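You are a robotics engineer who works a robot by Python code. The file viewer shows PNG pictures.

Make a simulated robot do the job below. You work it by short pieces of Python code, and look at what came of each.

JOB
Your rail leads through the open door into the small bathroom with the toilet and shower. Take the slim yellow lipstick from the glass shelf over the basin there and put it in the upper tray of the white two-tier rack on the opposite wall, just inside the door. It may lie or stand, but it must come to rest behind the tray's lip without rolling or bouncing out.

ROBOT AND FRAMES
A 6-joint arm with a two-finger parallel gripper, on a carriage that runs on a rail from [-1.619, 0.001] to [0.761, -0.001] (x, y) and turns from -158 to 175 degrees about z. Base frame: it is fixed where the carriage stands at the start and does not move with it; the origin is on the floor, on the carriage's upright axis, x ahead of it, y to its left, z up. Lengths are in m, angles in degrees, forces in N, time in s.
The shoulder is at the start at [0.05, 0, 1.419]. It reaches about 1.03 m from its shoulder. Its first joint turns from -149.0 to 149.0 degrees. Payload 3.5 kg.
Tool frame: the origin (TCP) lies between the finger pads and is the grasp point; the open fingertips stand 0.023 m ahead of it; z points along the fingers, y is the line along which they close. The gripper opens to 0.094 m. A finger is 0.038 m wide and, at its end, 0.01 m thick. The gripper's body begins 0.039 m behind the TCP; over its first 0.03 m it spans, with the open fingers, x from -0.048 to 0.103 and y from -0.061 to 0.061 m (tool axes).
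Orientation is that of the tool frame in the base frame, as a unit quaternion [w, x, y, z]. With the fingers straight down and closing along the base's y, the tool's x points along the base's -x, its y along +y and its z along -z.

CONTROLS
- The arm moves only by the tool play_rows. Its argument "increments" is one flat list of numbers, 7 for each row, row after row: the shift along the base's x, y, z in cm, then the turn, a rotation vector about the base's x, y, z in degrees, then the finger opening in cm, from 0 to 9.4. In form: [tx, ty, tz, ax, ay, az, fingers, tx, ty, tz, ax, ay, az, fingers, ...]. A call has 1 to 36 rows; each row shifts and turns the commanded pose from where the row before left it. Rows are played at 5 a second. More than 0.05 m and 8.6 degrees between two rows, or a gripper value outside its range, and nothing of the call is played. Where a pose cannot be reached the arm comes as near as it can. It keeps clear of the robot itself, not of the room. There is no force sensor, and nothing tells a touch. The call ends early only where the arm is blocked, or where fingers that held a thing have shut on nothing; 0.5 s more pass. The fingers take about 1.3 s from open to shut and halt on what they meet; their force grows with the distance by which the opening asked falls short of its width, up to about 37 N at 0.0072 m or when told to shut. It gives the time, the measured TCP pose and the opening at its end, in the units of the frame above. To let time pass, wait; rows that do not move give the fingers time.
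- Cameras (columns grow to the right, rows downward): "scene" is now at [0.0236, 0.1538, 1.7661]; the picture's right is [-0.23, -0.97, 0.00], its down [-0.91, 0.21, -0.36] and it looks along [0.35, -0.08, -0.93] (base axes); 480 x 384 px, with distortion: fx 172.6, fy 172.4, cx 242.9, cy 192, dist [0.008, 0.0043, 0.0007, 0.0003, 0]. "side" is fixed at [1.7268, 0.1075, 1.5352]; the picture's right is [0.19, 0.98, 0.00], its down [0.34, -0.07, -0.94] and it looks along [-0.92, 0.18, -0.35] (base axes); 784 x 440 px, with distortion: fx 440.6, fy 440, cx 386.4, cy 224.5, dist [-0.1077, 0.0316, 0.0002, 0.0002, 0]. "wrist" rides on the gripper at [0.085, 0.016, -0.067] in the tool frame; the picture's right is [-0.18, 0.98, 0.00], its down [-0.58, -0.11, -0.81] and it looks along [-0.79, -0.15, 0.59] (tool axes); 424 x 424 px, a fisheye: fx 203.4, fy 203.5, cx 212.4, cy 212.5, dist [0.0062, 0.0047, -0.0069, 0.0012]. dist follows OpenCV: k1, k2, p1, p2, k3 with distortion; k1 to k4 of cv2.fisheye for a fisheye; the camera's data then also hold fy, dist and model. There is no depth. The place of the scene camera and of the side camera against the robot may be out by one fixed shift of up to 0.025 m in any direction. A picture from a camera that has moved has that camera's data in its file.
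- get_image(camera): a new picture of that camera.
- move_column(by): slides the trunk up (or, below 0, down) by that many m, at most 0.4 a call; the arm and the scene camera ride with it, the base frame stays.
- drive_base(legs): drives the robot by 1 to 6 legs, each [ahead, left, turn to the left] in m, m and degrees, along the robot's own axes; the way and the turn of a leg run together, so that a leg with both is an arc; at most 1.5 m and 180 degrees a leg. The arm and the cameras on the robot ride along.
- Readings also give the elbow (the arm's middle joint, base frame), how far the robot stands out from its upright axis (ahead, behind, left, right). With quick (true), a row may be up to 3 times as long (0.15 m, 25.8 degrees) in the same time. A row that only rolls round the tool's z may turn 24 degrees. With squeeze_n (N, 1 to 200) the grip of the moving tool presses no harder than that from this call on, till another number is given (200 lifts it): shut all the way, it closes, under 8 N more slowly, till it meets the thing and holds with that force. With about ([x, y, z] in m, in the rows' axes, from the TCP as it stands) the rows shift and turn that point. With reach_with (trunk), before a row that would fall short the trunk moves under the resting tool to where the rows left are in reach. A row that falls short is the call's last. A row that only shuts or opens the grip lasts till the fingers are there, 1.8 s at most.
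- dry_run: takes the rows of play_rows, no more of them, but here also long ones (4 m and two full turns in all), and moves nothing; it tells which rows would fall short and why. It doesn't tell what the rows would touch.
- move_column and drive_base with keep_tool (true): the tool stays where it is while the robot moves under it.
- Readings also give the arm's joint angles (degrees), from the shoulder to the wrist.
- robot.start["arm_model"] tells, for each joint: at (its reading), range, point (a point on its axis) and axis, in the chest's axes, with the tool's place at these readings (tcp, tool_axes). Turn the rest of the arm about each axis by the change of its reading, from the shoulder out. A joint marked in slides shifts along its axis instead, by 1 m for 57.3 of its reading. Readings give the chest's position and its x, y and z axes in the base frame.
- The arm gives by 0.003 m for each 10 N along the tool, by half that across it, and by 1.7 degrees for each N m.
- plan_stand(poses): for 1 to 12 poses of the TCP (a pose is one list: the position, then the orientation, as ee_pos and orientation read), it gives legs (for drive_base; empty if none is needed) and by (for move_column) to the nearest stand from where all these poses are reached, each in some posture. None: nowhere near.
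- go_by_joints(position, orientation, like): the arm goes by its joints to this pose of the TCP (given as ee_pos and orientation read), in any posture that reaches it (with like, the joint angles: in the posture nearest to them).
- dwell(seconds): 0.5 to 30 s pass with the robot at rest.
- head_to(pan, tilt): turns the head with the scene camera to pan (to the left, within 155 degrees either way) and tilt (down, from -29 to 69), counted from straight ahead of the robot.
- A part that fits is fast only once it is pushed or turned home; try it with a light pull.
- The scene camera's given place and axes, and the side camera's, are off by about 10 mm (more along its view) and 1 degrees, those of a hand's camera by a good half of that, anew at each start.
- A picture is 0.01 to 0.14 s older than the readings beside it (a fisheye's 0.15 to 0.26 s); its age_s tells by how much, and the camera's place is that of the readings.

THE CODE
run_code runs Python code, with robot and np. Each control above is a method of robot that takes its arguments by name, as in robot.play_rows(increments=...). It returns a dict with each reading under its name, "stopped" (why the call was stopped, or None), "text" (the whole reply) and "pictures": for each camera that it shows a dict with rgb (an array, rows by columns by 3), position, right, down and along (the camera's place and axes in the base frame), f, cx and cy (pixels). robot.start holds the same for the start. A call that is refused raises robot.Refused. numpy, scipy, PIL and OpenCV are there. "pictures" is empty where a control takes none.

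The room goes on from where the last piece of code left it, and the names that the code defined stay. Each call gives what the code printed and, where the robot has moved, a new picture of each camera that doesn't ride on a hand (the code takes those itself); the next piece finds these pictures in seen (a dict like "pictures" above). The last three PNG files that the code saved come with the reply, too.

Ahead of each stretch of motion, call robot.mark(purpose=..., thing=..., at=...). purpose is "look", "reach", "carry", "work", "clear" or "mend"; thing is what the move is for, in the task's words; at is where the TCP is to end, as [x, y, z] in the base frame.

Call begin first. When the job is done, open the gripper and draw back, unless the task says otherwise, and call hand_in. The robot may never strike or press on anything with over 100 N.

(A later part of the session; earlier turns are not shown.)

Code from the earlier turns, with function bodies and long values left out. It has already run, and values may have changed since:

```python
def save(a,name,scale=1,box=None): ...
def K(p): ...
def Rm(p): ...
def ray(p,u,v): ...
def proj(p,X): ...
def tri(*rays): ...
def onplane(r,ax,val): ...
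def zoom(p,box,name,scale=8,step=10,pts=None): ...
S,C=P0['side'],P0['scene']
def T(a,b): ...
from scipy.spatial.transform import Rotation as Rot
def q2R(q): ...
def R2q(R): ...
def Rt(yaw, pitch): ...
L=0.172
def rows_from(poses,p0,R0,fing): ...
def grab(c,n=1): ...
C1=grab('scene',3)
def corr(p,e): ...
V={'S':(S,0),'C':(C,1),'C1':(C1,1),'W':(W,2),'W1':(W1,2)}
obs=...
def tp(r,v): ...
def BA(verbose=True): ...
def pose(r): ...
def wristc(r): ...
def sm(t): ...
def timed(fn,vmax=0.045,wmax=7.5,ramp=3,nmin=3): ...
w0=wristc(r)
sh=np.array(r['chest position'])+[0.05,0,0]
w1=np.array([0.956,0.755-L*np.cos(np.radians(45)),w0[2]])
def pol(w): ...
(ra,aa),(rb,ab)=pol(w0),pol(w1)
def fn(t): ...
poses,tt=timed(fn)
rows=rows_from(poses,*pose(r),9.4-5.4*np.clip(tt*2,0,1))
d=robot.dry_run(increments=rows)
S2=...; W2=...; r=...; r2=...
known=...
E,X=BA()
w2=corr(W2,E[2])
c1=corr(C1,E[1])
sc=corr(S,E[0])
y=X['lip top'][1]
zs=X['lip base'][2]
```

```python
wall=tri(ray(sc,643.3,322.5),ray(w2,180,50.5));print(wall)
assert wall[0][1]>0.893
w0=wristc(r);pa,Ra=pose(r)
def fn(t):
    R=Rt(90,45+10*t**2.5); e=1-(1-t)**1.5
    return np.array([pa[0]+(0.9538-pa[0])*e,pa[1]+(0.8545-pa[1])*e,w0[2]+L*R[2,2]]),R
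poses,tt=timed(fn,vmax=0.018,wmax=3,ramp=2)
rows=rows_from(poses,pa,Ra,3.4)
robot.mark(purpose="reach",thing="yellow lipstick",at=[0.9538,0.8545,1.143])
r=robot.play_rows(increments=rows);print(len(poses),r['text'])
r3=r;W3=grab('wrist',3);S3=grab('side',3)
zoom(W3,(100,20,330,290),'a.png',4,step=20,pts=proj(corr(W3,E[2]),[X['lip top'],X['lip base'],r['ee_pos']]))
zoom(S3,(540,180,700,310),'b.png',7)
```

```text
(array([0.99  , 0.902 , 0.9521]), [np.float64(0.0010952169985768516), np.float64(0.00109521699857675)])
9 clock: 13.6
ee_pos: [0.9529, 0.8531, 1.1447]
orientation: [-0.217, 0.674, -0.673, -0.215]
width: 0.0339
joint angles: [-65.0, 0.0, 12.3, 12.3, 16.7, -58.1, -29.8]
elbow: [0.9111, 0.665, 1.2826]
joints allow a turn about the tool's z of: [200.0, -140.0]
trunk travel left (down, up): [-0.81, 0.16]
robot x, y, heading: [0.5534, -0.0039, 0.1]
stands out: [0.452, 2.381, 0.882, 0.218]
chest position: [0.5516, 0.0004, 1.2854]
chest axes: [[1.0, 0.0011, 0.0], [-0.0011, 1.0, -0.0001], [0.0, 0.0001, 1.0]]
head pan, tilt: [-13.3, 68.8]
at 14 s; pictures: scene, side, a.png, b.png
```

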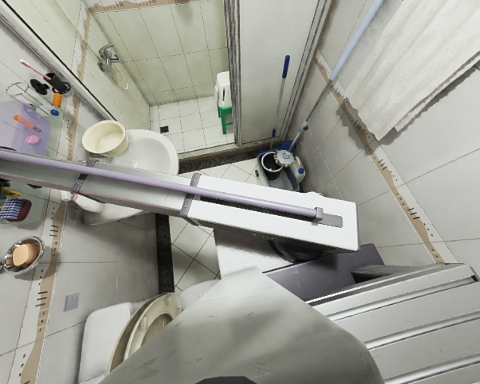

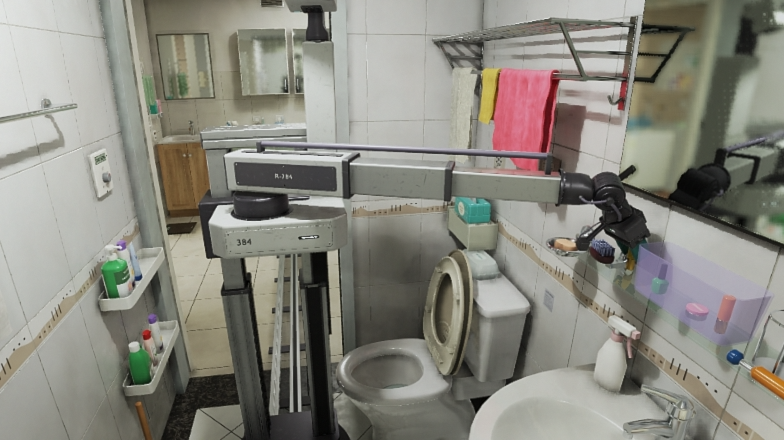

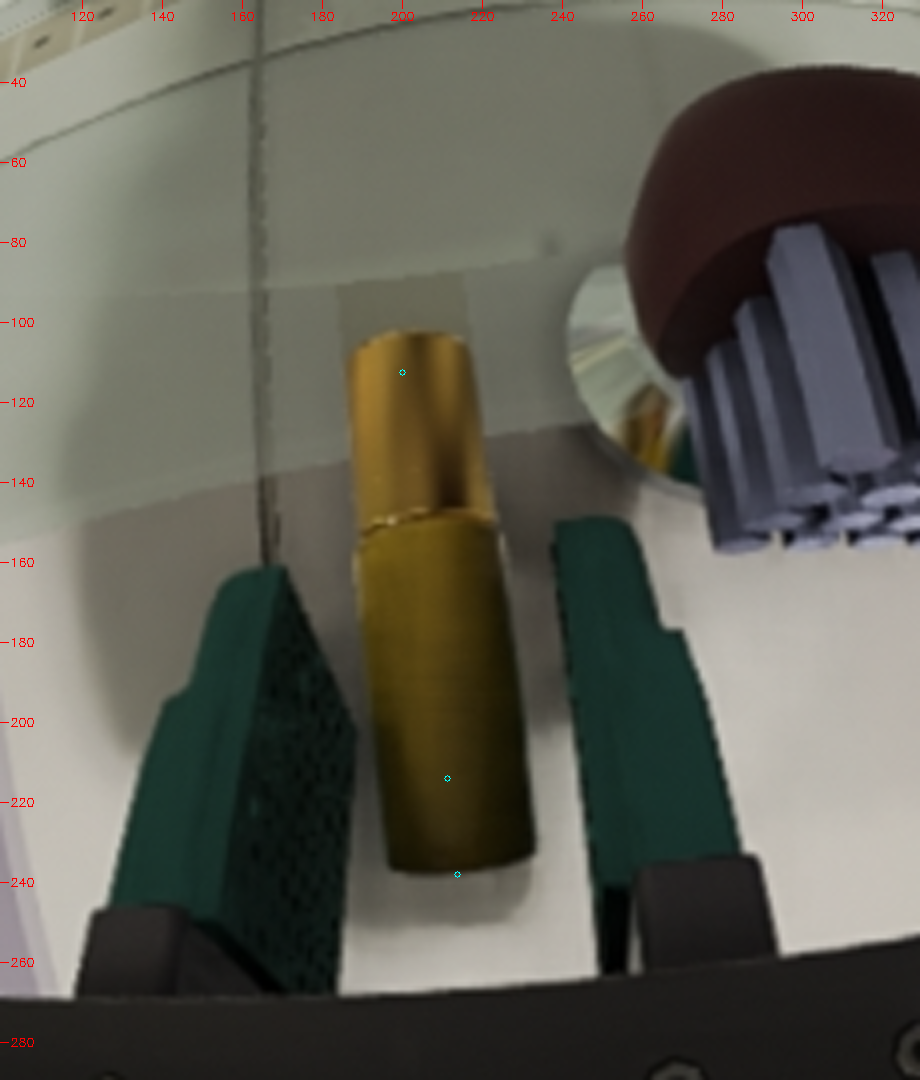

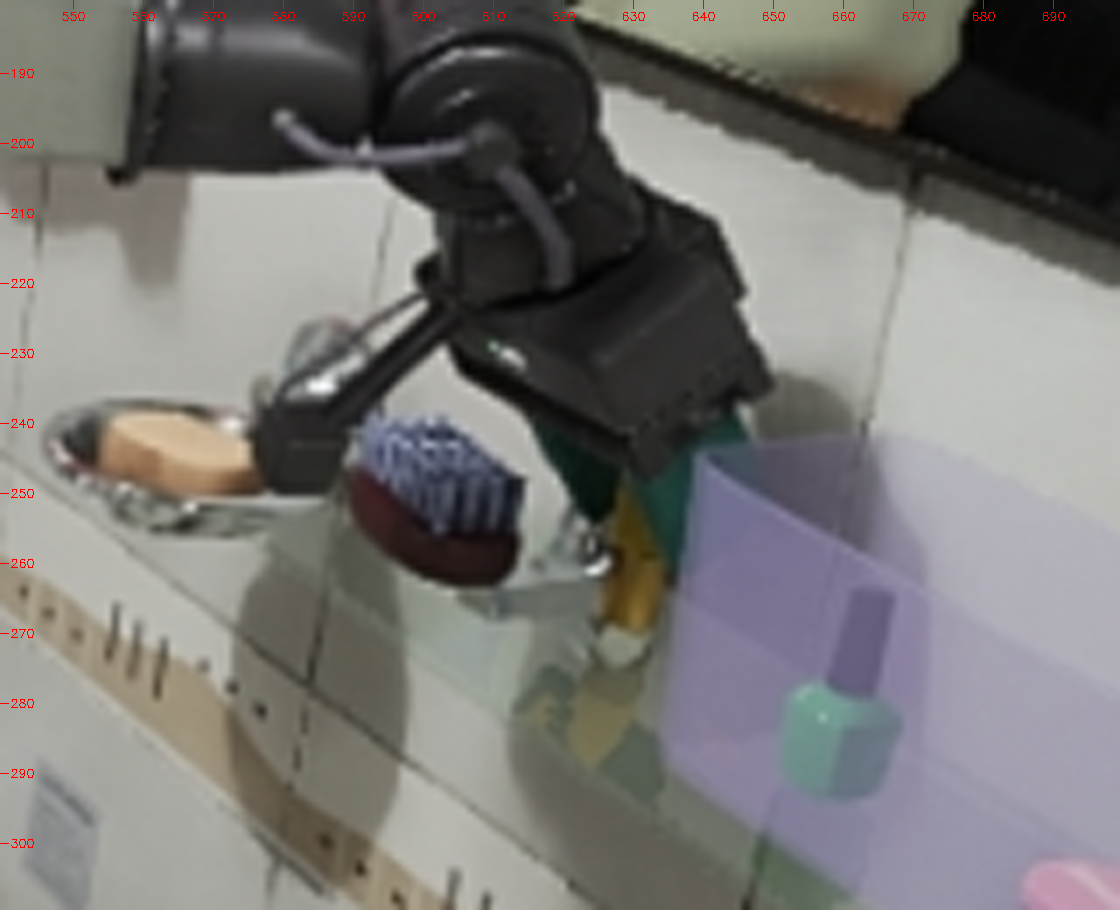

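```python
r=robot.play_rows(increments=[0,0,0,0,0,0,0],squeeze_n=14);print(r['text'])
r4=r;W4=grab('wrist',2)
assert 0.012<r['width']<0.024
robot.mark(purpose="carry",thing="yellow lipstick",at=[0.03,-0.535,0.843])
r=robot.move_column(by=0.03);print(r['text'])
r5=r;W5=grab('wrist',3);S5=grab('side',2)
save(np.hstack([W4['rgb'],W5['rgb']]),'a.png',2)
zoom(S5,(540,160,700,310),'b.png',7)
```

```text
clock: 16.0
ee_pos: [0.953, 0.8529, 1.1447]
orientation: [-0.217, 0.674, -0.673, -0.215]
width: 0.0196
joint angles: [-65.0, 0.0, 12.3, 12.3, 16.7, -58.1, -29.8]
elbow: [0.9111, 0.665, 1.2826]
joints allow a turn about the tool's z of: [200.0, -140.0]
trunk travel left (down, up): [-0.81, 0.16]
robot x, y, heading: [0.5534, -0.0039, 0.1]
stands out: [0.452, 2.381, 0.882, 0.218]
chest position: [0.5517, 0.0003, 1.2854]
chest axes: [[1.0, 0.0011, 0.0], [-0.0011, 1.0, 0.0], [0.0, 0.0, 1.0]]
head pan, tilt: [-13.3, 68.8]
clock: 17.1
ee_pos: [0.954, 0.8537, 1.1754]
orientation: [-0.217, 0.674, -0.673, -0.214]
width: 0.0196
joint angles: [-65.0, 0.0, 12.4, 12.4, 16.6, -58.2, -29.8]
elbow: [0.9079, 0.6634, 1.3164]
trunk travel left (down, up): [-0.84, 0.13]
robot x, y, heading: [0.5534, -0.0039, 0.1]
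stands out: [0.452, 2.381, 0.882, 0.219]
chest position: [0.5522, -0.0001, 1.3153]
chest axes: [[1.0, 0.0011, 0.0], [-0.0011, 1.0, 0.0], [0.0, 0.0, 1.0]]
head pan, tilt: [-13.3, 68.8]
at 17 s; pictures: scene, side, a.png, b.png
```

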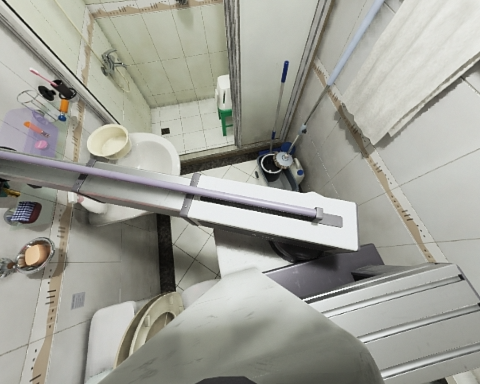

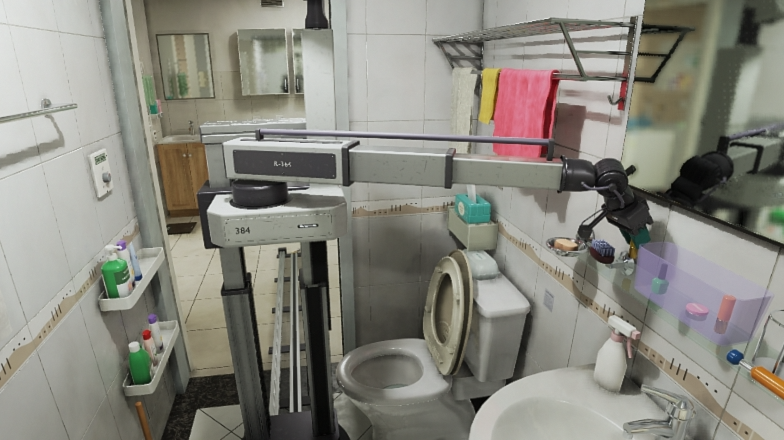

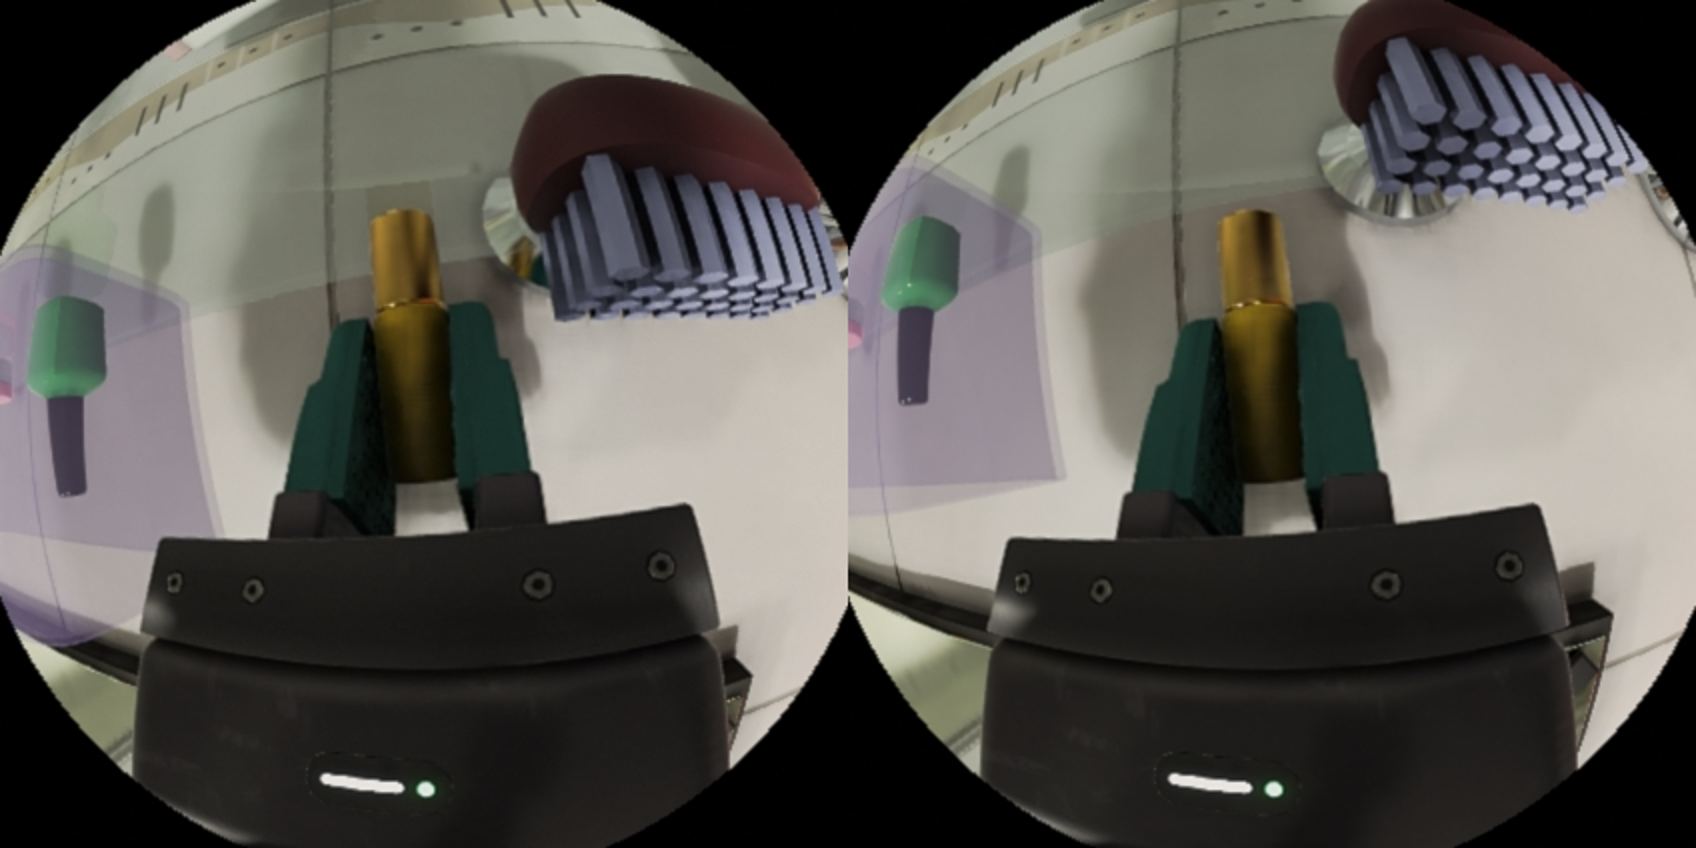

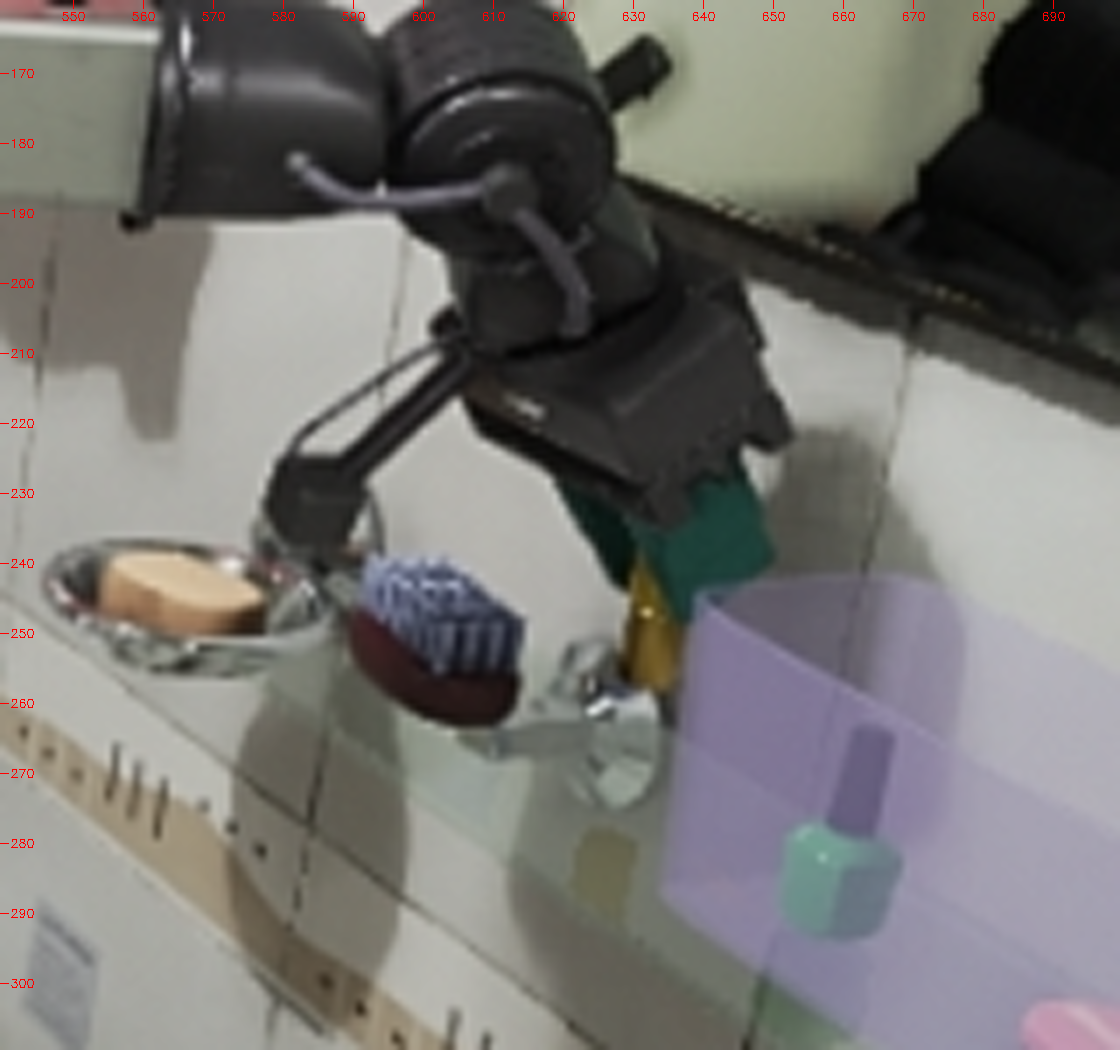

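```python
w0=wristc(r);pa,Ra=pose(r);sh=np.array(r['chest position'])+[0.05,0,0]
B=np.array([w0[:2],[0.945,0.36],[1.165,0.0],[sh[0]+0.43*np.cos(np.radians(45)),-0.43*np.sin(np.radians(45))]])
def fn(t):
    w=(1-t)**3*B[0]+3*t*(1-t)**2*B[1]+3*t*t*(1-t)*B[2]+t**3*B[3]
    u=np.clip((t-0.08)/0.92,0,1)
    R=Rot.from_euler('z',-135*u**1.35,degrees=True).as_matrix()@Ra
    return np.r_[w,w0[2]]+L*R[:,2],R
poses,tt=timed(fn)
print(len(poses),[round(pol(q-L*R[:,2])[0],3) for q,R in poses]);print(np.array([q for q,_ in poses])[::2])
rows=rows_from(poses,pa,Ra,0)
d=robot.dry_run(increments=rows);print(d['text'])
if 'every row' in d['text']:
    robot.mark(purpose="carry",thing="yellow lipstick",at=[0.025,-0.535,0.843])
    r=robot.play_rows(increments=rows);print(r['text'])
    assert r['stopped'] is None and r['width']>0.015
    r6=r;W6=grab('wrist',2);S6=grab('side',2)
    r=robot.drive_base(legs=[[-0.55,0,0]]);print(r['text'])
    r7=r;W7=grab('wrist',3);S7=grab('side',3);C7=grab('scene',3)
    save(np.hstack([W6['rgb'],W7['rgb']]),'a.png',2)
    zoom(C7,(320,130,480,300),'b.png',7)
```

```text
32 [np.float64(0.822), np.float64(0.802), np.float64(0.772), np.float64(0.734), np.float64(0.698), np.float64(0.665), np.float64(0.633), np.float64(0.604), np.float64(0.577), np.float64(0.553), np.float64(0.531), np.float64(0.512), np.float64(0.494), np.float64(0.479), np.float64(0.467), np.float64(0.456), np.float64(0.447), np.float64(0.44), np.float64(0.435), np.float64(0.43), np.float64(0.427), np.float64(0.425), np.float64(0.424), np.float64(0.423), np.float64(0.423), np.float64(0.423), np.float64(0.424), np.float64(0.425), np.float64(0.427), np.float64(0.428), np.float64(0.429), np.float64(0.43)]
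[[ 0.9538  0.8426  1.1754]
 [ 0.9546  0.787   1.1754]
 [ 0.9659  0.699   1.1754]
 [ 0.9879  0.6129  1.1754]
 [ 1.0142  0.528   1.1754]
 [ 1.0421  0.4436  1.1754]
 [ 1.0692  0.3589  1.1754]
 [ 1.0934  0.2734  1.1754]
 [ 1.1126  0.1866  1.1754]
 [ 1.1246  0.0985  1.1754]
 [ 1.1274  0.0097  1.1754]
 [ 1.119  -0.0787  1.1754]
 [ 1.098  -0.165   1.1754]
 [ 1.064  -0.2471  1.1754]
 [ 1.018  -0.323   1.1754]
 [ 0.9837 -0.3667  1.1754]]
every row is in reach
clock: 24.4
ee_pos: [0.9762, -0.3738, 1.175]
orientation: [0.281, 0.365, 0.88, -0.117]
width: 0.0196
joint angles: [45.2, 0.0, 0.9, 0.9, -0.1, -54.6, -0.1]
elbow: [0.8336, -0.2341, 1.3157]
joints allow a turn about the tool's z of: [170.0, -170.0]
trunk travel left (down, up): [-0.84, 0.13]
robot x, y, heading: [0.5534, -0.0039, 0.1]
stands out: [0.457, 2.381, 0.237, 0.41]
chest position: [0.5521, 0.0, 1.3156]
chest axes: [[1.0, 0.0011, 0.0001], [-0.0011, 1.0, 0.0], [-0.0001, 0.0, 1.0]]
head pan, tilt: [-13.3, 68.8]
clock: 27.7
ee_pos: [0.4244, -0.3737, 1.1736]
orientation: [0.279, 0.363, 0.881, -0.119]
width: 0.0196
joint angles: [45.1, 0.0, 0.8, 0.8, -0.3, -54.6, 0.2]
elbow: [0.2824, -0.2316, 1.3172]
trunk travel left (down, up): [-0.84, 0.13]
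robot x, y, heading: [0.0003, 0.0011, 0.5]
stands out: [0.973, 1.828, 0.237, 0.409]
chest position: [-0.0008, 0.0015, 1.3149]
chest axes: [[1.0, 0.0057, -0.0002], [-0.0057, 1.0, 0.0], [0.0002, 0.0, 1.0]]
head pan, tilt: [-13.3, 68.8]
at 28 s; pictures: scene, side, a.png, b.png
```

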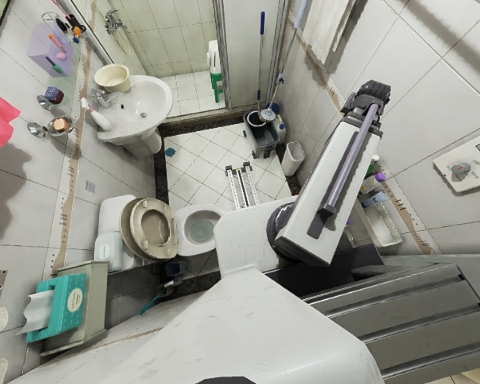

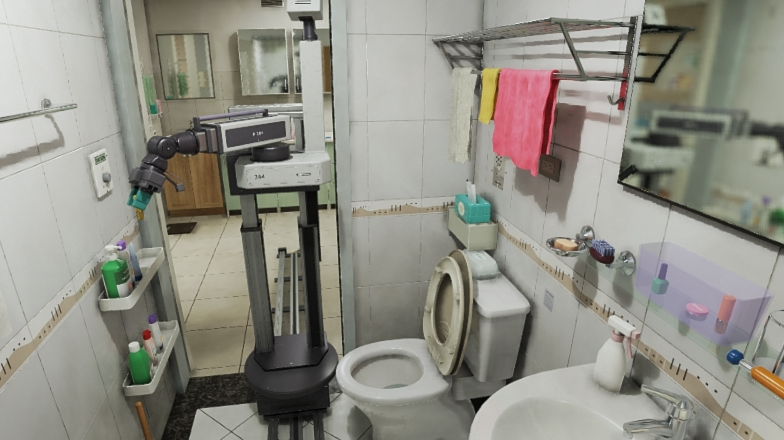

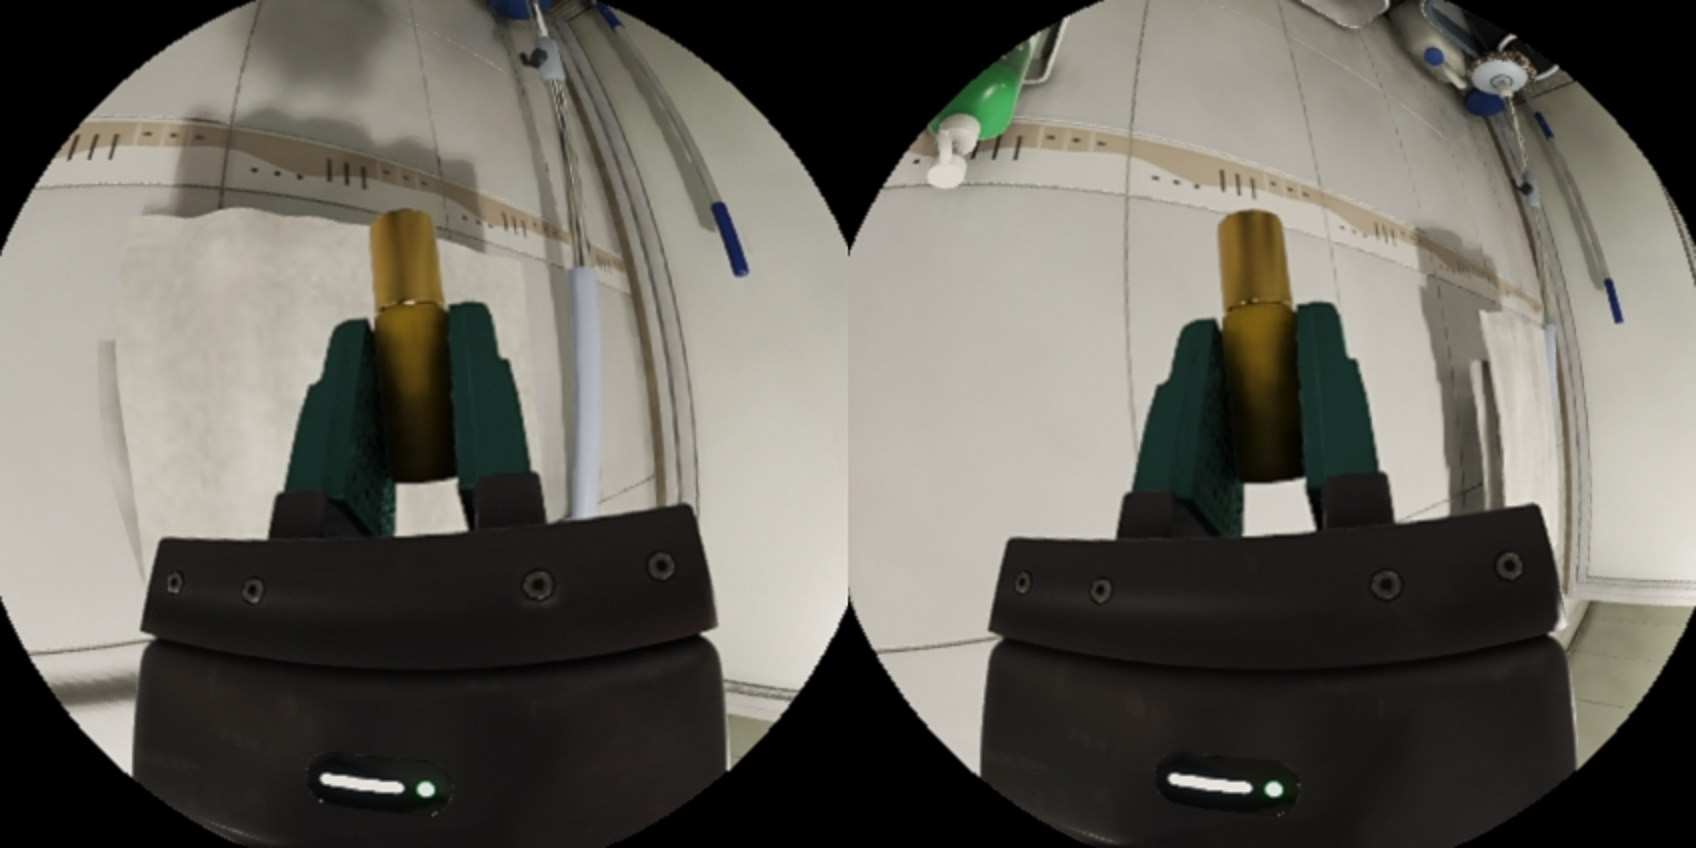

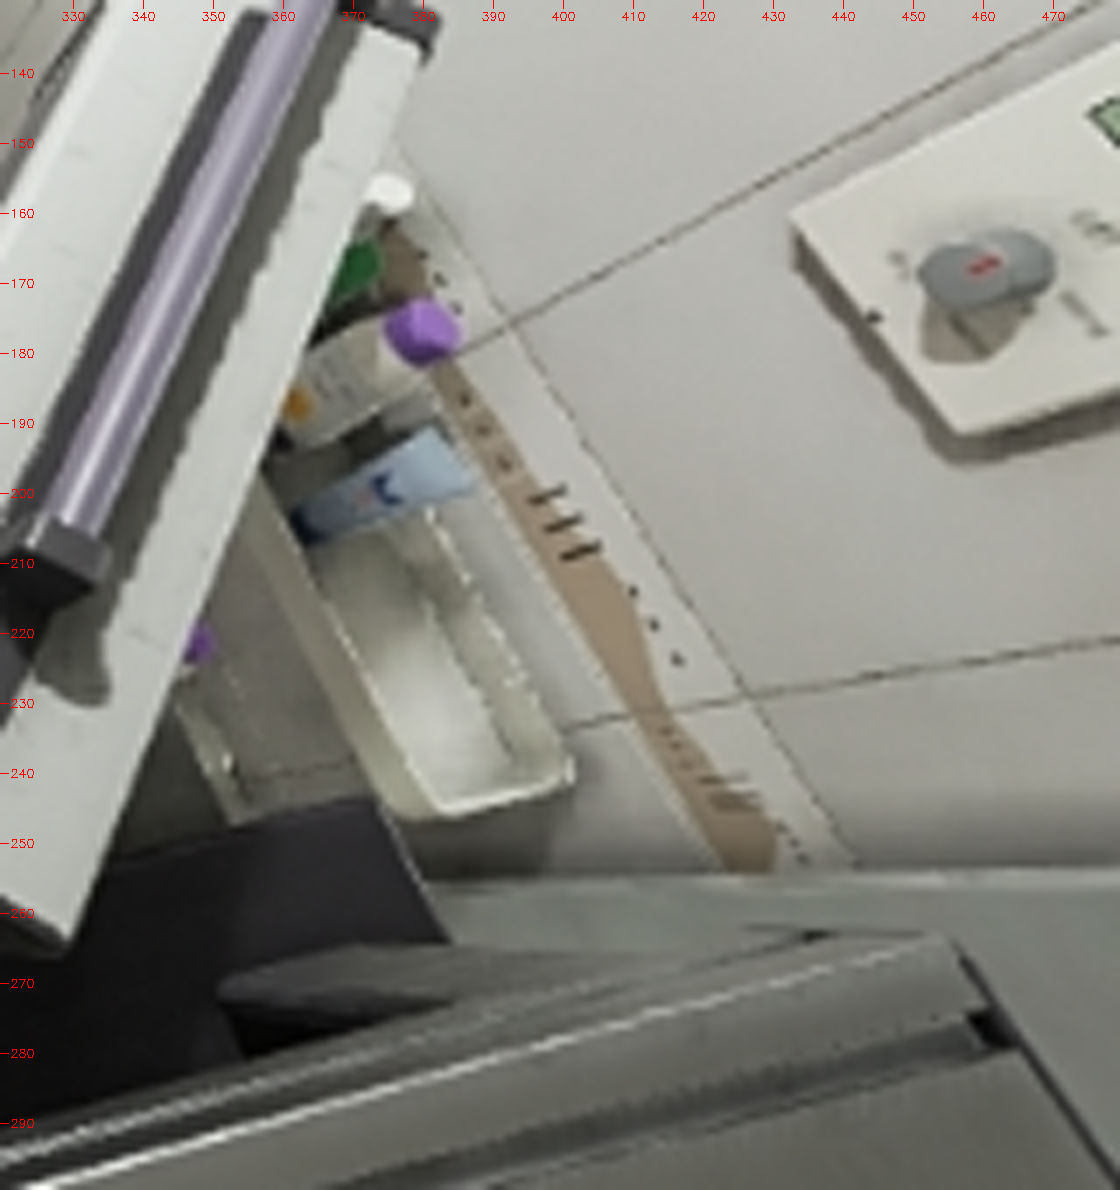

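```python
V['W3']=(W3,2);V['C7']=(C7,1);V['W7']=(W7,2)
obs['lip top']['W3']=(214.8,234.3);obs['lip base']['W3']=(201.5,108.5)
obs['pump']['W7']=(49,86);obs['pump']['C7']=(375.3,157)
obs['purple']['C7']=(381.5,176.3);obs['tubetop']['C7']=(384.7,195);obs['knob']['C7']=(460,167.5)
obs['tray corner']['C7']=(401.3,241)
obs['tray front corner']={'S':(161.7,247),'C7':(383,245.3)}
obs['mophead']['W7']=(327,41);obs['bluecap']['W7']=(292.5,28)
E,X=BA()
c7=corr(C7,E[1]);sc=corr(S,E[0])
zl=X['tray corner'][2]
print('rim',[onplane(ray(c7,*u),2,zl) for u in [(365,212),(376,234),(386,212),(398,235)]])
print('floor back edge',[onplane(ray(c7,*u),1,X['tray corner'][1]) for u in [(381,218),(392,237)]])
print('floor far edge',onplane(ray(sc,148,257.5),0,X['tray corner'][0]+0.003))
print('near bottom',onplane(ray(sc,115,298.5),2,zl),onplane(ray(sc,117,309.7),0,onplane(ray(sc,115,298.5),2,zl)[0]))
print('door frame',onplane(ray(c7,440,254),1,-0.59))
```

```text
[[ 0.0033  0.0043 -0.0132  0.002   0.0028  0.0026]
 [-0.0036  0.0055 -0.017   0.0083  0.0009  0.0038]
 [ 0.0008 -0.0043  0.0073 -0.0085  0.0012  0.0016]]
lip top [0.953  0.8573 1.1556] [ 0.3  0.8  0.5 -0.4 -0.3 -0.1  0.3 -1.2 -0.   0.5]
lip base [0.9526 0.8551 1.0865] [-0.4  0.1  0.8  0.3  0.4 -1.4 -0.2  0.9]
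polish [1.0692 0.8352 1.1536] [-0.2 -0.1 -0.  -0.1 -0.5  0.2 -0.2 -0.1]
soap [0.7459 0.8167 1.0741] [ 0.2 -0.   0.4 -0.5  0.   0.5]
pink [1.1671 0.8364 1.1055] [-0.1  0.4 -0.3  0.1 -0.6  1.1 -0.2  0.2]
ball [1.3034 0.7803 1.0975] [ 0.2 -0.2  0.3  0.   0.4  0.3]
coral top [1.2238 0.8361 1.1587] [-0.  -0.3  0.1  0.1 -0.9  0.  -0.4 -0.3]
purple [ 0.2163 -0.5323  0.9702] [-0.1 -0.1 -0.2 -0.   0.1  0.1]
pump [ 0.3092 -0.5338  0.9916] [ 0.1  0.5 -0.1  0.3 -0.1  0.3 -0.5 -0.3]
tubecap [ 0.1387 -0.5323  0.7906] [ 0.1  0.   0.1 -0. ]
tubetop [ 0.1399 -0.5312  0.938 ] [ 0.3  0.2  0.3  0.4  0.1 -0.6]
knob [ 0.1241 -0.5713  1.1841] [-0.2 -0.3 -0.1 -1.  -0.   1.1]
tray corner [-0.0701 -0.5836  0.8289] [-0.  -0.   0.   0.1 -0.1 -0. ]
brush c1 [0.9173 0.8063 1.126 ] [ 0.7 -0.1  0.4 -1.4  0.3 -0.1]
brush c2 [0.9179 0.8322 1.1263] [-0.  0. -0. -0.]
drain [ 1.3394  0.7176 -0.0068] [ 0.1  0.4 -0.4  0.2  0.3 -0. ]
mophead [ 1.3358 -0.421   0.3133] [ 1.  -1.8 -0.2  0.5  1.9 -0.3 -0.8 -0.4]
bluecap [ 1.1823 -0.5306  0.2566] [ 0.3  0.6 -0.2  0.5  0.2 -0.1  0.1 -0.1]
mirror [0.8267 0.8869 1.2636] [-0.2  0.3 -0.2 -0.2]
tray front corner [-0.0693 -0.492   0.8286] [ 0.  0.  0. -0.]
[-0.6 -0.3  0.1 -0.4 -0.5 -0.1  0.8 -0.2  0.4 -0.2 -1.2  0.7 -0.1 -0.5
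  1.6  1.   0.1 -0.  -1.5  1.  -0.1 -0.4 -0.1 -0.2  0.4 -1.7  0.9  0.9
 -1.8 -0.8]
rim [array([ 0.0952, -0.4884,  0.8289]), array([-0.0153, -0.4865,  0.8289]), array([ 0.072 , -0.5894,  0.8289]), array([-0.0423, -0.5844,  0.8289])]
floor back edge [array([ 0.0516, -0.5836,  0.7884]), array([-0.0469, -0.5836,  0.7914])]
floor far edge [-0.0671 -0.5555  0.7866]
near bottom [ 0.3667 -0.5292  0.8289] [ 0.3667 -0.532   0.7867]
door frame [-0.1335 -0.59    0.9525]
at 28 s; pictures: none, as the robot has not moved
```

```python
w0=wristc(r);pa,Ra=pose(r);sh=np.array(r['chest position'])+[0.05,0,0]
Rg=Rot.from_euler('z',-180,degrees=True).as_matrix()@pose(r4)[1]
w1=np.array([0.018,-0.532,0])-L*Rg[:,2]
(ra,aa),(rb,ab)=pol(w0),pol(w1)
rv=Rot.from_matrix(Rg@Ra.T).as_rotvec()
def fn(t):
    a=aa+(ab-aa)*t; rr=ra+(rb-ra)*t-0.02*np.sin(np.pi*t**1.8)
    R=Rot.from_rotvec(rv*t).as_matrix()@Ra
    return np.array([sh[0]+rr*np.cos(a),sh[1]+rr*np.sin(a),w0[2]])+L*R[:,2],R
poses,tt=timed(fn,vmax=0.04)
print(np.array([q for q,_ in poses]))
rows=rows_from(poses,pa,Ra,0)
d=robot.dry_run(increments=rows);print(d['text'])
if 'every row' in d['text']:
    robot.mark(purpose="carry",thing="yellow lipstick",at=[0.018,-0.532,0.847])
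    r=robot.play_rows(increments=rows);print(r['text'])
    assert r['stopped'] is None and r['width']>0.015 and np.linalg.norm(np.array(r['ee_pos'][:2])-[0.018,-0.532])<0.008
    r8=r;W8=grab('wrist',3);S8=grab('side',3)
    r=robot.move_column(by=round(0.895-r['ee_pos'][2],4));print(r['text'])
    r9=r;W9=grab('wrist',4);S9=grab('side',4);C9=grab('scene',3)
    save(np.hstack([W8['rgb'],W9['rgb']]),'a.png',2)
    zoom(S9,(90,190,220,320),'b.png',8)
```

```text
[[ 0.4178 -0.3802  1.1736]
 [ 0.4042 -0.3926  1.1736]
 [ 0.3827 -0.41    1.1737]
 [ 0.3521 -0.4308  1.1737]
 [ 0.3198 -0.4486  1.1738]
 [ 0.2861 -0.4637  1.1738]
 [ 0.2513 -0.4761  1.1738]
 [ 0.2159 -0.4864  1.1739]
 [ 0.18   -0.4951  1.1739]
 [ 0.144  -0.5033  1.1739]
 [ 0.108  -0.5114  1.174 ]
 [ 0.072  -0.5199  1.174 ]
 [ 0.0451 -0.5262  1.174 ]
 [ 0.027  -0.5302  1.174 ]
 [ 0.018  -0.532   1.174 ]]
every row is in reach
clock: 31.0
ee_pos: [0.0172, -0.5321, 1.1746]
orientation: [0.216, 0.673, 0.674, -0.216]
width: 0.0196
joint angles: [94.5, 0.0, 1.0, 1.0, 3.0, -54.6, -5.3]
elbow: [0.0239, -0.3336, 1.3147]
joints allow a turn about the tool's z of: [170.0, -160.0]
trunk travel left (down, up): [-0.84, 0.13]
robot x, y, heading: [-0.0002, 0.0011, 0.5]
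stands out: [0.974, 1.828, 0.237, 0.561]
chest position: [-0.0032, -0.0001, 1.3134]
chest axes: [[1.0, 0.0057, 0.0], [-0.0057, 1.0, 0.0001], [0.0, -0.0001, 1.0]]
head pan, tilt: [-13.3, 68.8]
clock: 34.7
ee_pos: [0.016, -0.5315, 0.8955]
orientation: [0.216, 0.672, 0.674, -0.216]
width: 0.0196
joint angles: [94.6, 0.0, 0.9, 0.9, 3.2, -54.5, -5.4]
elbow: [0.0242, -0.3286, 1.0358]
trunk travel left (down, up): [-0.56, 0.41]
robot x, y, heading: [-0.0002, 0.001, 0.5]
stands out: [0.974, 1.828, 0.237, 0.561]
chest position: [-0.0022, 0.0003, 1.0357]
chest axes: [[1.0, 0.0057, 0.0], [-0.0057, 1.0, 0.0], [0.0, 0.0, 1.0]]
head pan, tilt: [-13.3, 68.8]
at 35 s; pictures: scene, side, a.png, b.png
```

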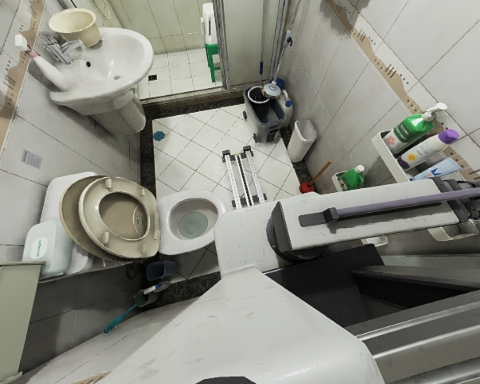

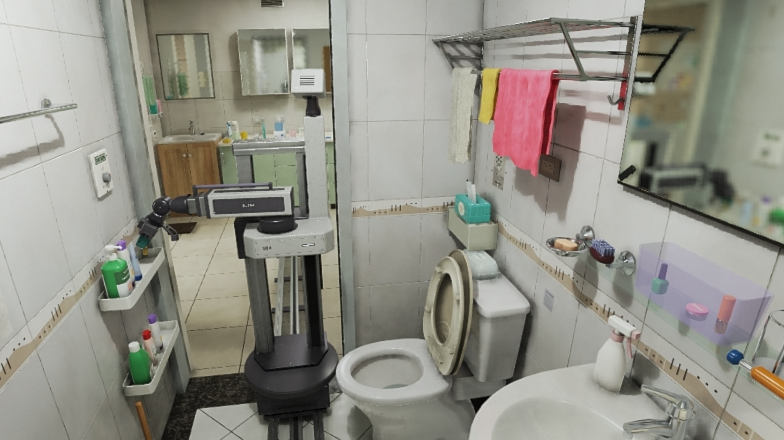

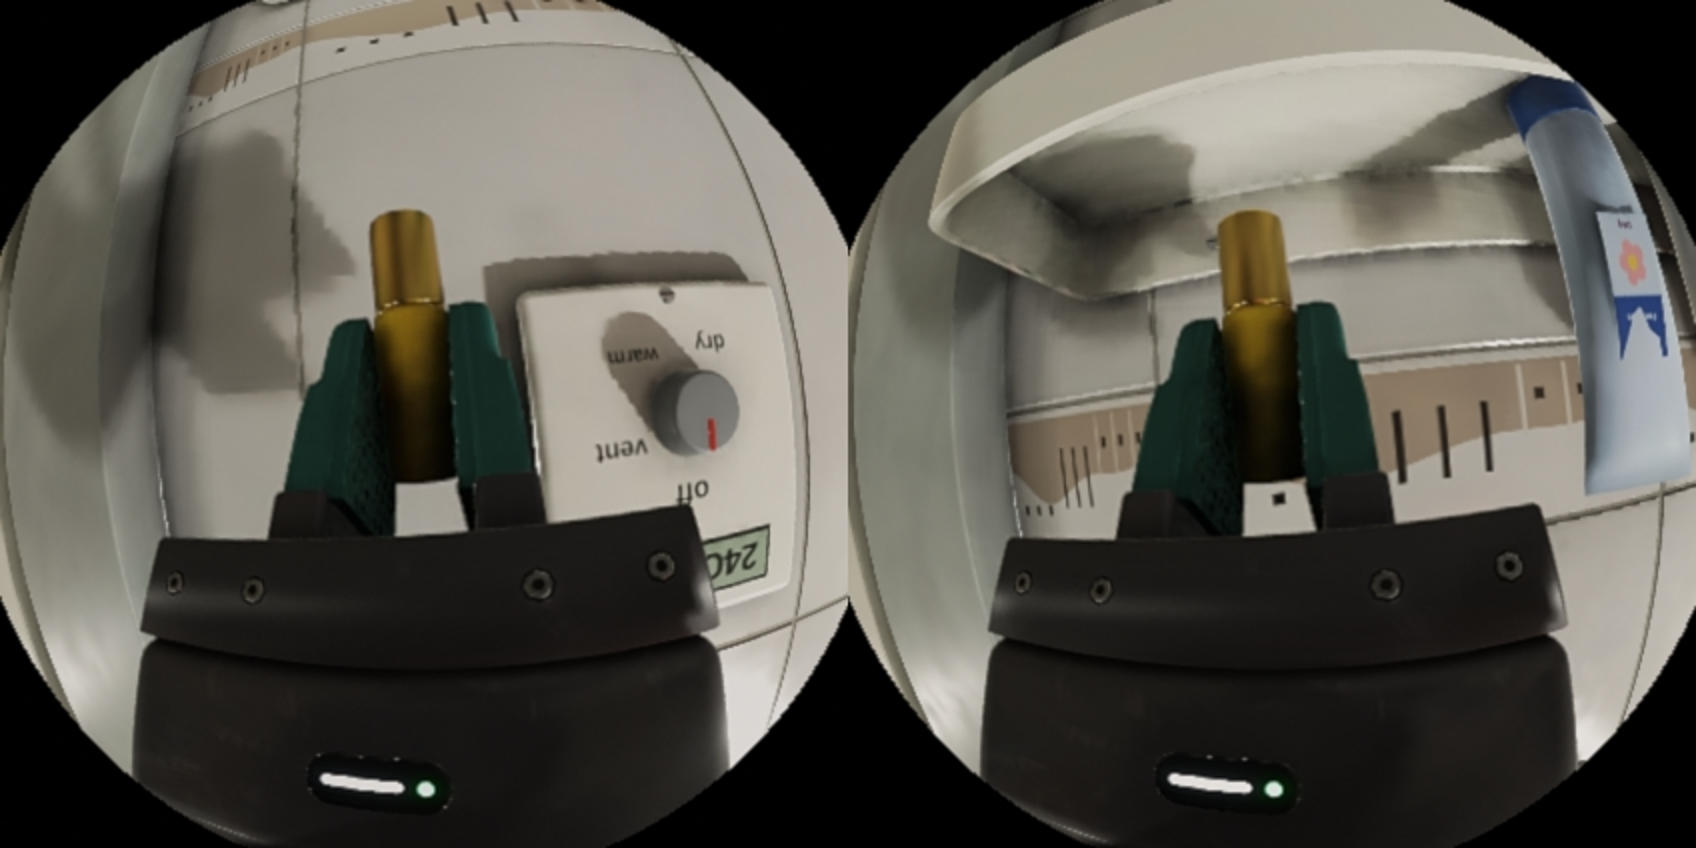

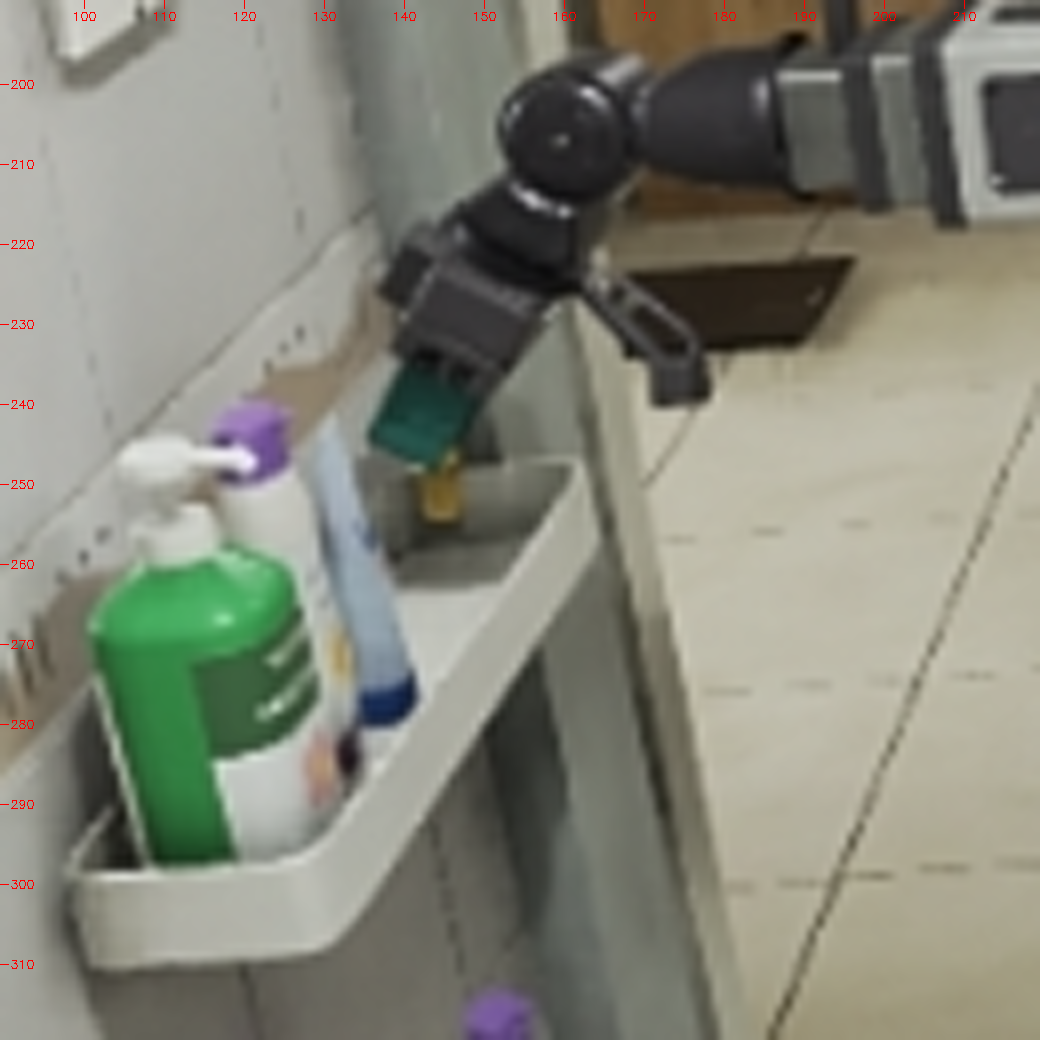

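```python
V['W8']=(W8,2);V['W9']=(W9,2)
obs['dot1']={'W8':(170.3,24.3),'W9':(215,249),'C7':(416.2,223.7),'S':(127,231)}
obs['bar1 top']={'W8':(226.8,12.3),'W9':(277,241.3),'C7':(405,207.3)}
obs['bar3 top']={'W8':(258,11),'W9':(320.7,235.3),'C7':(400,199.2)}
obs['joint']={'W8':(341,26.5),'W9':(407.5,241),'C7':(393,175.7)}
obs['tubetop']['W9']=(395,243.5)
obs['knob']['W8']=(353.5,205);obs['knob']['C7']=(460,167.5)
obs['tray corner']['W9']=(118,148.5);obs['tray front corner']['W9']=(42,111)
known+=[('S',tp(r9,[0,0,0])+np.array([0,-0.003,-0.058]),(144.8,254.3))]
E,X=BA()
w9=corr(W9,E[2])
zoom(W9,(30,10,400,190),'a.png',4,step=20)
print(w9['position'])
wy=np.mean([X[k][1] for k in('dot1','bar1 top','bar3 top')]);print('wall',wy)
for yy in (wy+0.003,wy+0.008,wy+0.013):
    print(round(yy,4),'rim',[onplane(ray(w9,*u),1,yy) for u in[(160,143),(260,125.5),(320,121)]],'floor',[onplane(ray(w9,*u),1,yy) for u in[(160,102),(230,89),(300,84)]])
```

```text
[[ 0.0067  0.0024 -0.0131 -0.0009 -0.0001  0.0026]
 [ 0.0014  0.0075 -0.018   0.007  -0.0013  0.0054]
 [ 0.0005 -0.0034  0.007  -0.0022  0.0016  0.0094]]
lip top [0.9531 0.8565 1.1556] [ 0.3  0.5  0.4 -0.5 -0.2 -0.7  0.1 -0.8  0.1  0.3]
lip base [0.9524 0.8553 1.0861] [-0.2 -0.2  0.8 -0.1  0.1 -1.2 -0.1  0.6]
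polish [1.069  0.8351 1.1524] [-0.2  0.2 -0.1  0.1 -0.4 -0.  -0.1 -0. ]
soap [0.7442 0.8174 1.0722] [ 0.3 -0.2  0.3 -0.1  0.2  0.3]
pink [1.1669 0.8367 1.1038] [-0.3  1.  -0.4  0.4 -0.5  1.1 -0.1  0.5]
ball [1.3034 0.7803 1.0975] [-0.   0.  -0.1 -0.1  0.1  0. ]
coral top [1.2235 0.8366 1.157 ] [-0.2  0.5 -0.1  0.4 -0.8  0.1 -0.1  0.3]
purple [ 0.2126 -0.5368  0.9663] [-0.1 -0.  -0.1 -0.1  0.1  0.1]
pump [ 0.3078 -0.538   0.9858] [ 0.1  1.4 -0.5  0.1 -0.4  0.6 -1.1 -0.4]
tubecap [ 0.1349 -0.5372  0.7855] [ 0.2  0.1  0.2 -0.1]
tubetop [ 0.1311 -0.5406  0.9288] [-0.2  1.1  1.1  1.3  0.8  0.5  0.3  0. ]
knob [ 0.1211 -0.5759  1.1806] [-0.3 -0.  -0.3 -1.2 -0.4  0.9 -0.1  0.2]
tray corner [-0.0743 -0.5895  0.8231] [-0.   0.2  0.2 -0.1 -0.1 -0.2 -0.1  0. ]
brush c1 [0.9171 0.8058 1.1261] [ 0.7 -0.5  0.4 -1.9  0.2 -0.2]
brush c2 [0.9164 0.8331 1.1246] [-0.  0. -0. -0.]
drain [1.3347 0.7204 0.0026] [-0.5  0.1 -0.3  0.4 -0.  -0.3]
mophead [ 1.3263 -0.4155  0.3212] [ 0.6 -2.  -0.   1.3  1.4 -0.4 -1.8 -0.5]
bluecap [ 1.1734 -0.5211  0.2666] [-0.2  0.3  0.3  1.3  0.1 -0.2 -0.6 -0.1]
mirror [0.8267 0.8864 1.2627] [-0.   0.1 -0.  -0. ]
tray front corner [-0.0738 -0.4975  0.8228] [ 0.   0.2  0.1 -0.1 -0.   0. ]
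dot1 [-0.0087 -0.6048  0.9248] [  7.8  -0.3 -15.2   0.3  -0.1  -1.5  -1.6   1. ]
bar1 top [ 0.0577 -0.6001  0.9242] [ 1.5 -0.5 -0.4  0.   0.9  0.7]
bar3 top [ 0.0977 -0.6015  0.9246] [ 1.2 -0.6 -0.4 -0.   1.1  0.5]
joint [ 0.208  -0.6036  0.9482] [ 0.3 -0.  -0.3  0.  -0.6  0.4]
[-0.2 -0.7  0.4 -0.8 -0.2 -0.5  0.8 -0.2  0.4 -0.3 -1.5  0.6  0.3  0.
  1.9  1.5 -0.5 -0.8 -1.5  0.4 -0.  -0.7  0.  -0.5  0.6 -1.5  1.2  1.2
 -1.9 -1.1  0.8 -1.2]
[ 0.0317 -0.4315  0.8969]
wall -0.6021036367933007
-0.5991 rim [array([-0.0339, -0.5991,  0.8245]), array([ 0.0577, -0.5991,  0.8238]), array([ 0.1152, -0.5991,  0.8232])] floor [array([-0.032 , -0.5991,  0.7793]), array([ 0.0374, -0.5991,  0.781 ]), array([ 0.1063, -0.5991,  0.7815])]
-0.5941 rim [array([-0.0319, -0.5941,  0.8266]), array([ 0.0569, -0.5941,  0.826 ]), array([ 0.1127, -0.5941,  0.8254])] floor [array([-0.0301, -0.5941,  0.7828]), array([ 0.0373, -0.5941,  0.7844]), array([ 0.1041, -0.5941,  0.7849])]
-0.5891 rim [array([-0.0299, -0.5891,  0.8288]), array([ 0.0562, -0.5891,  0.8281]), array([ 0.1102, -0.5891,  0.8276])] floor [array([-0.0282, -0.5891,  0.7863]), array([ 0.0371, -0.5891,  0.7879]), array([ 0.1019, -0.5891,  0.7884])]
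at 35 s; pictures: a.png
```

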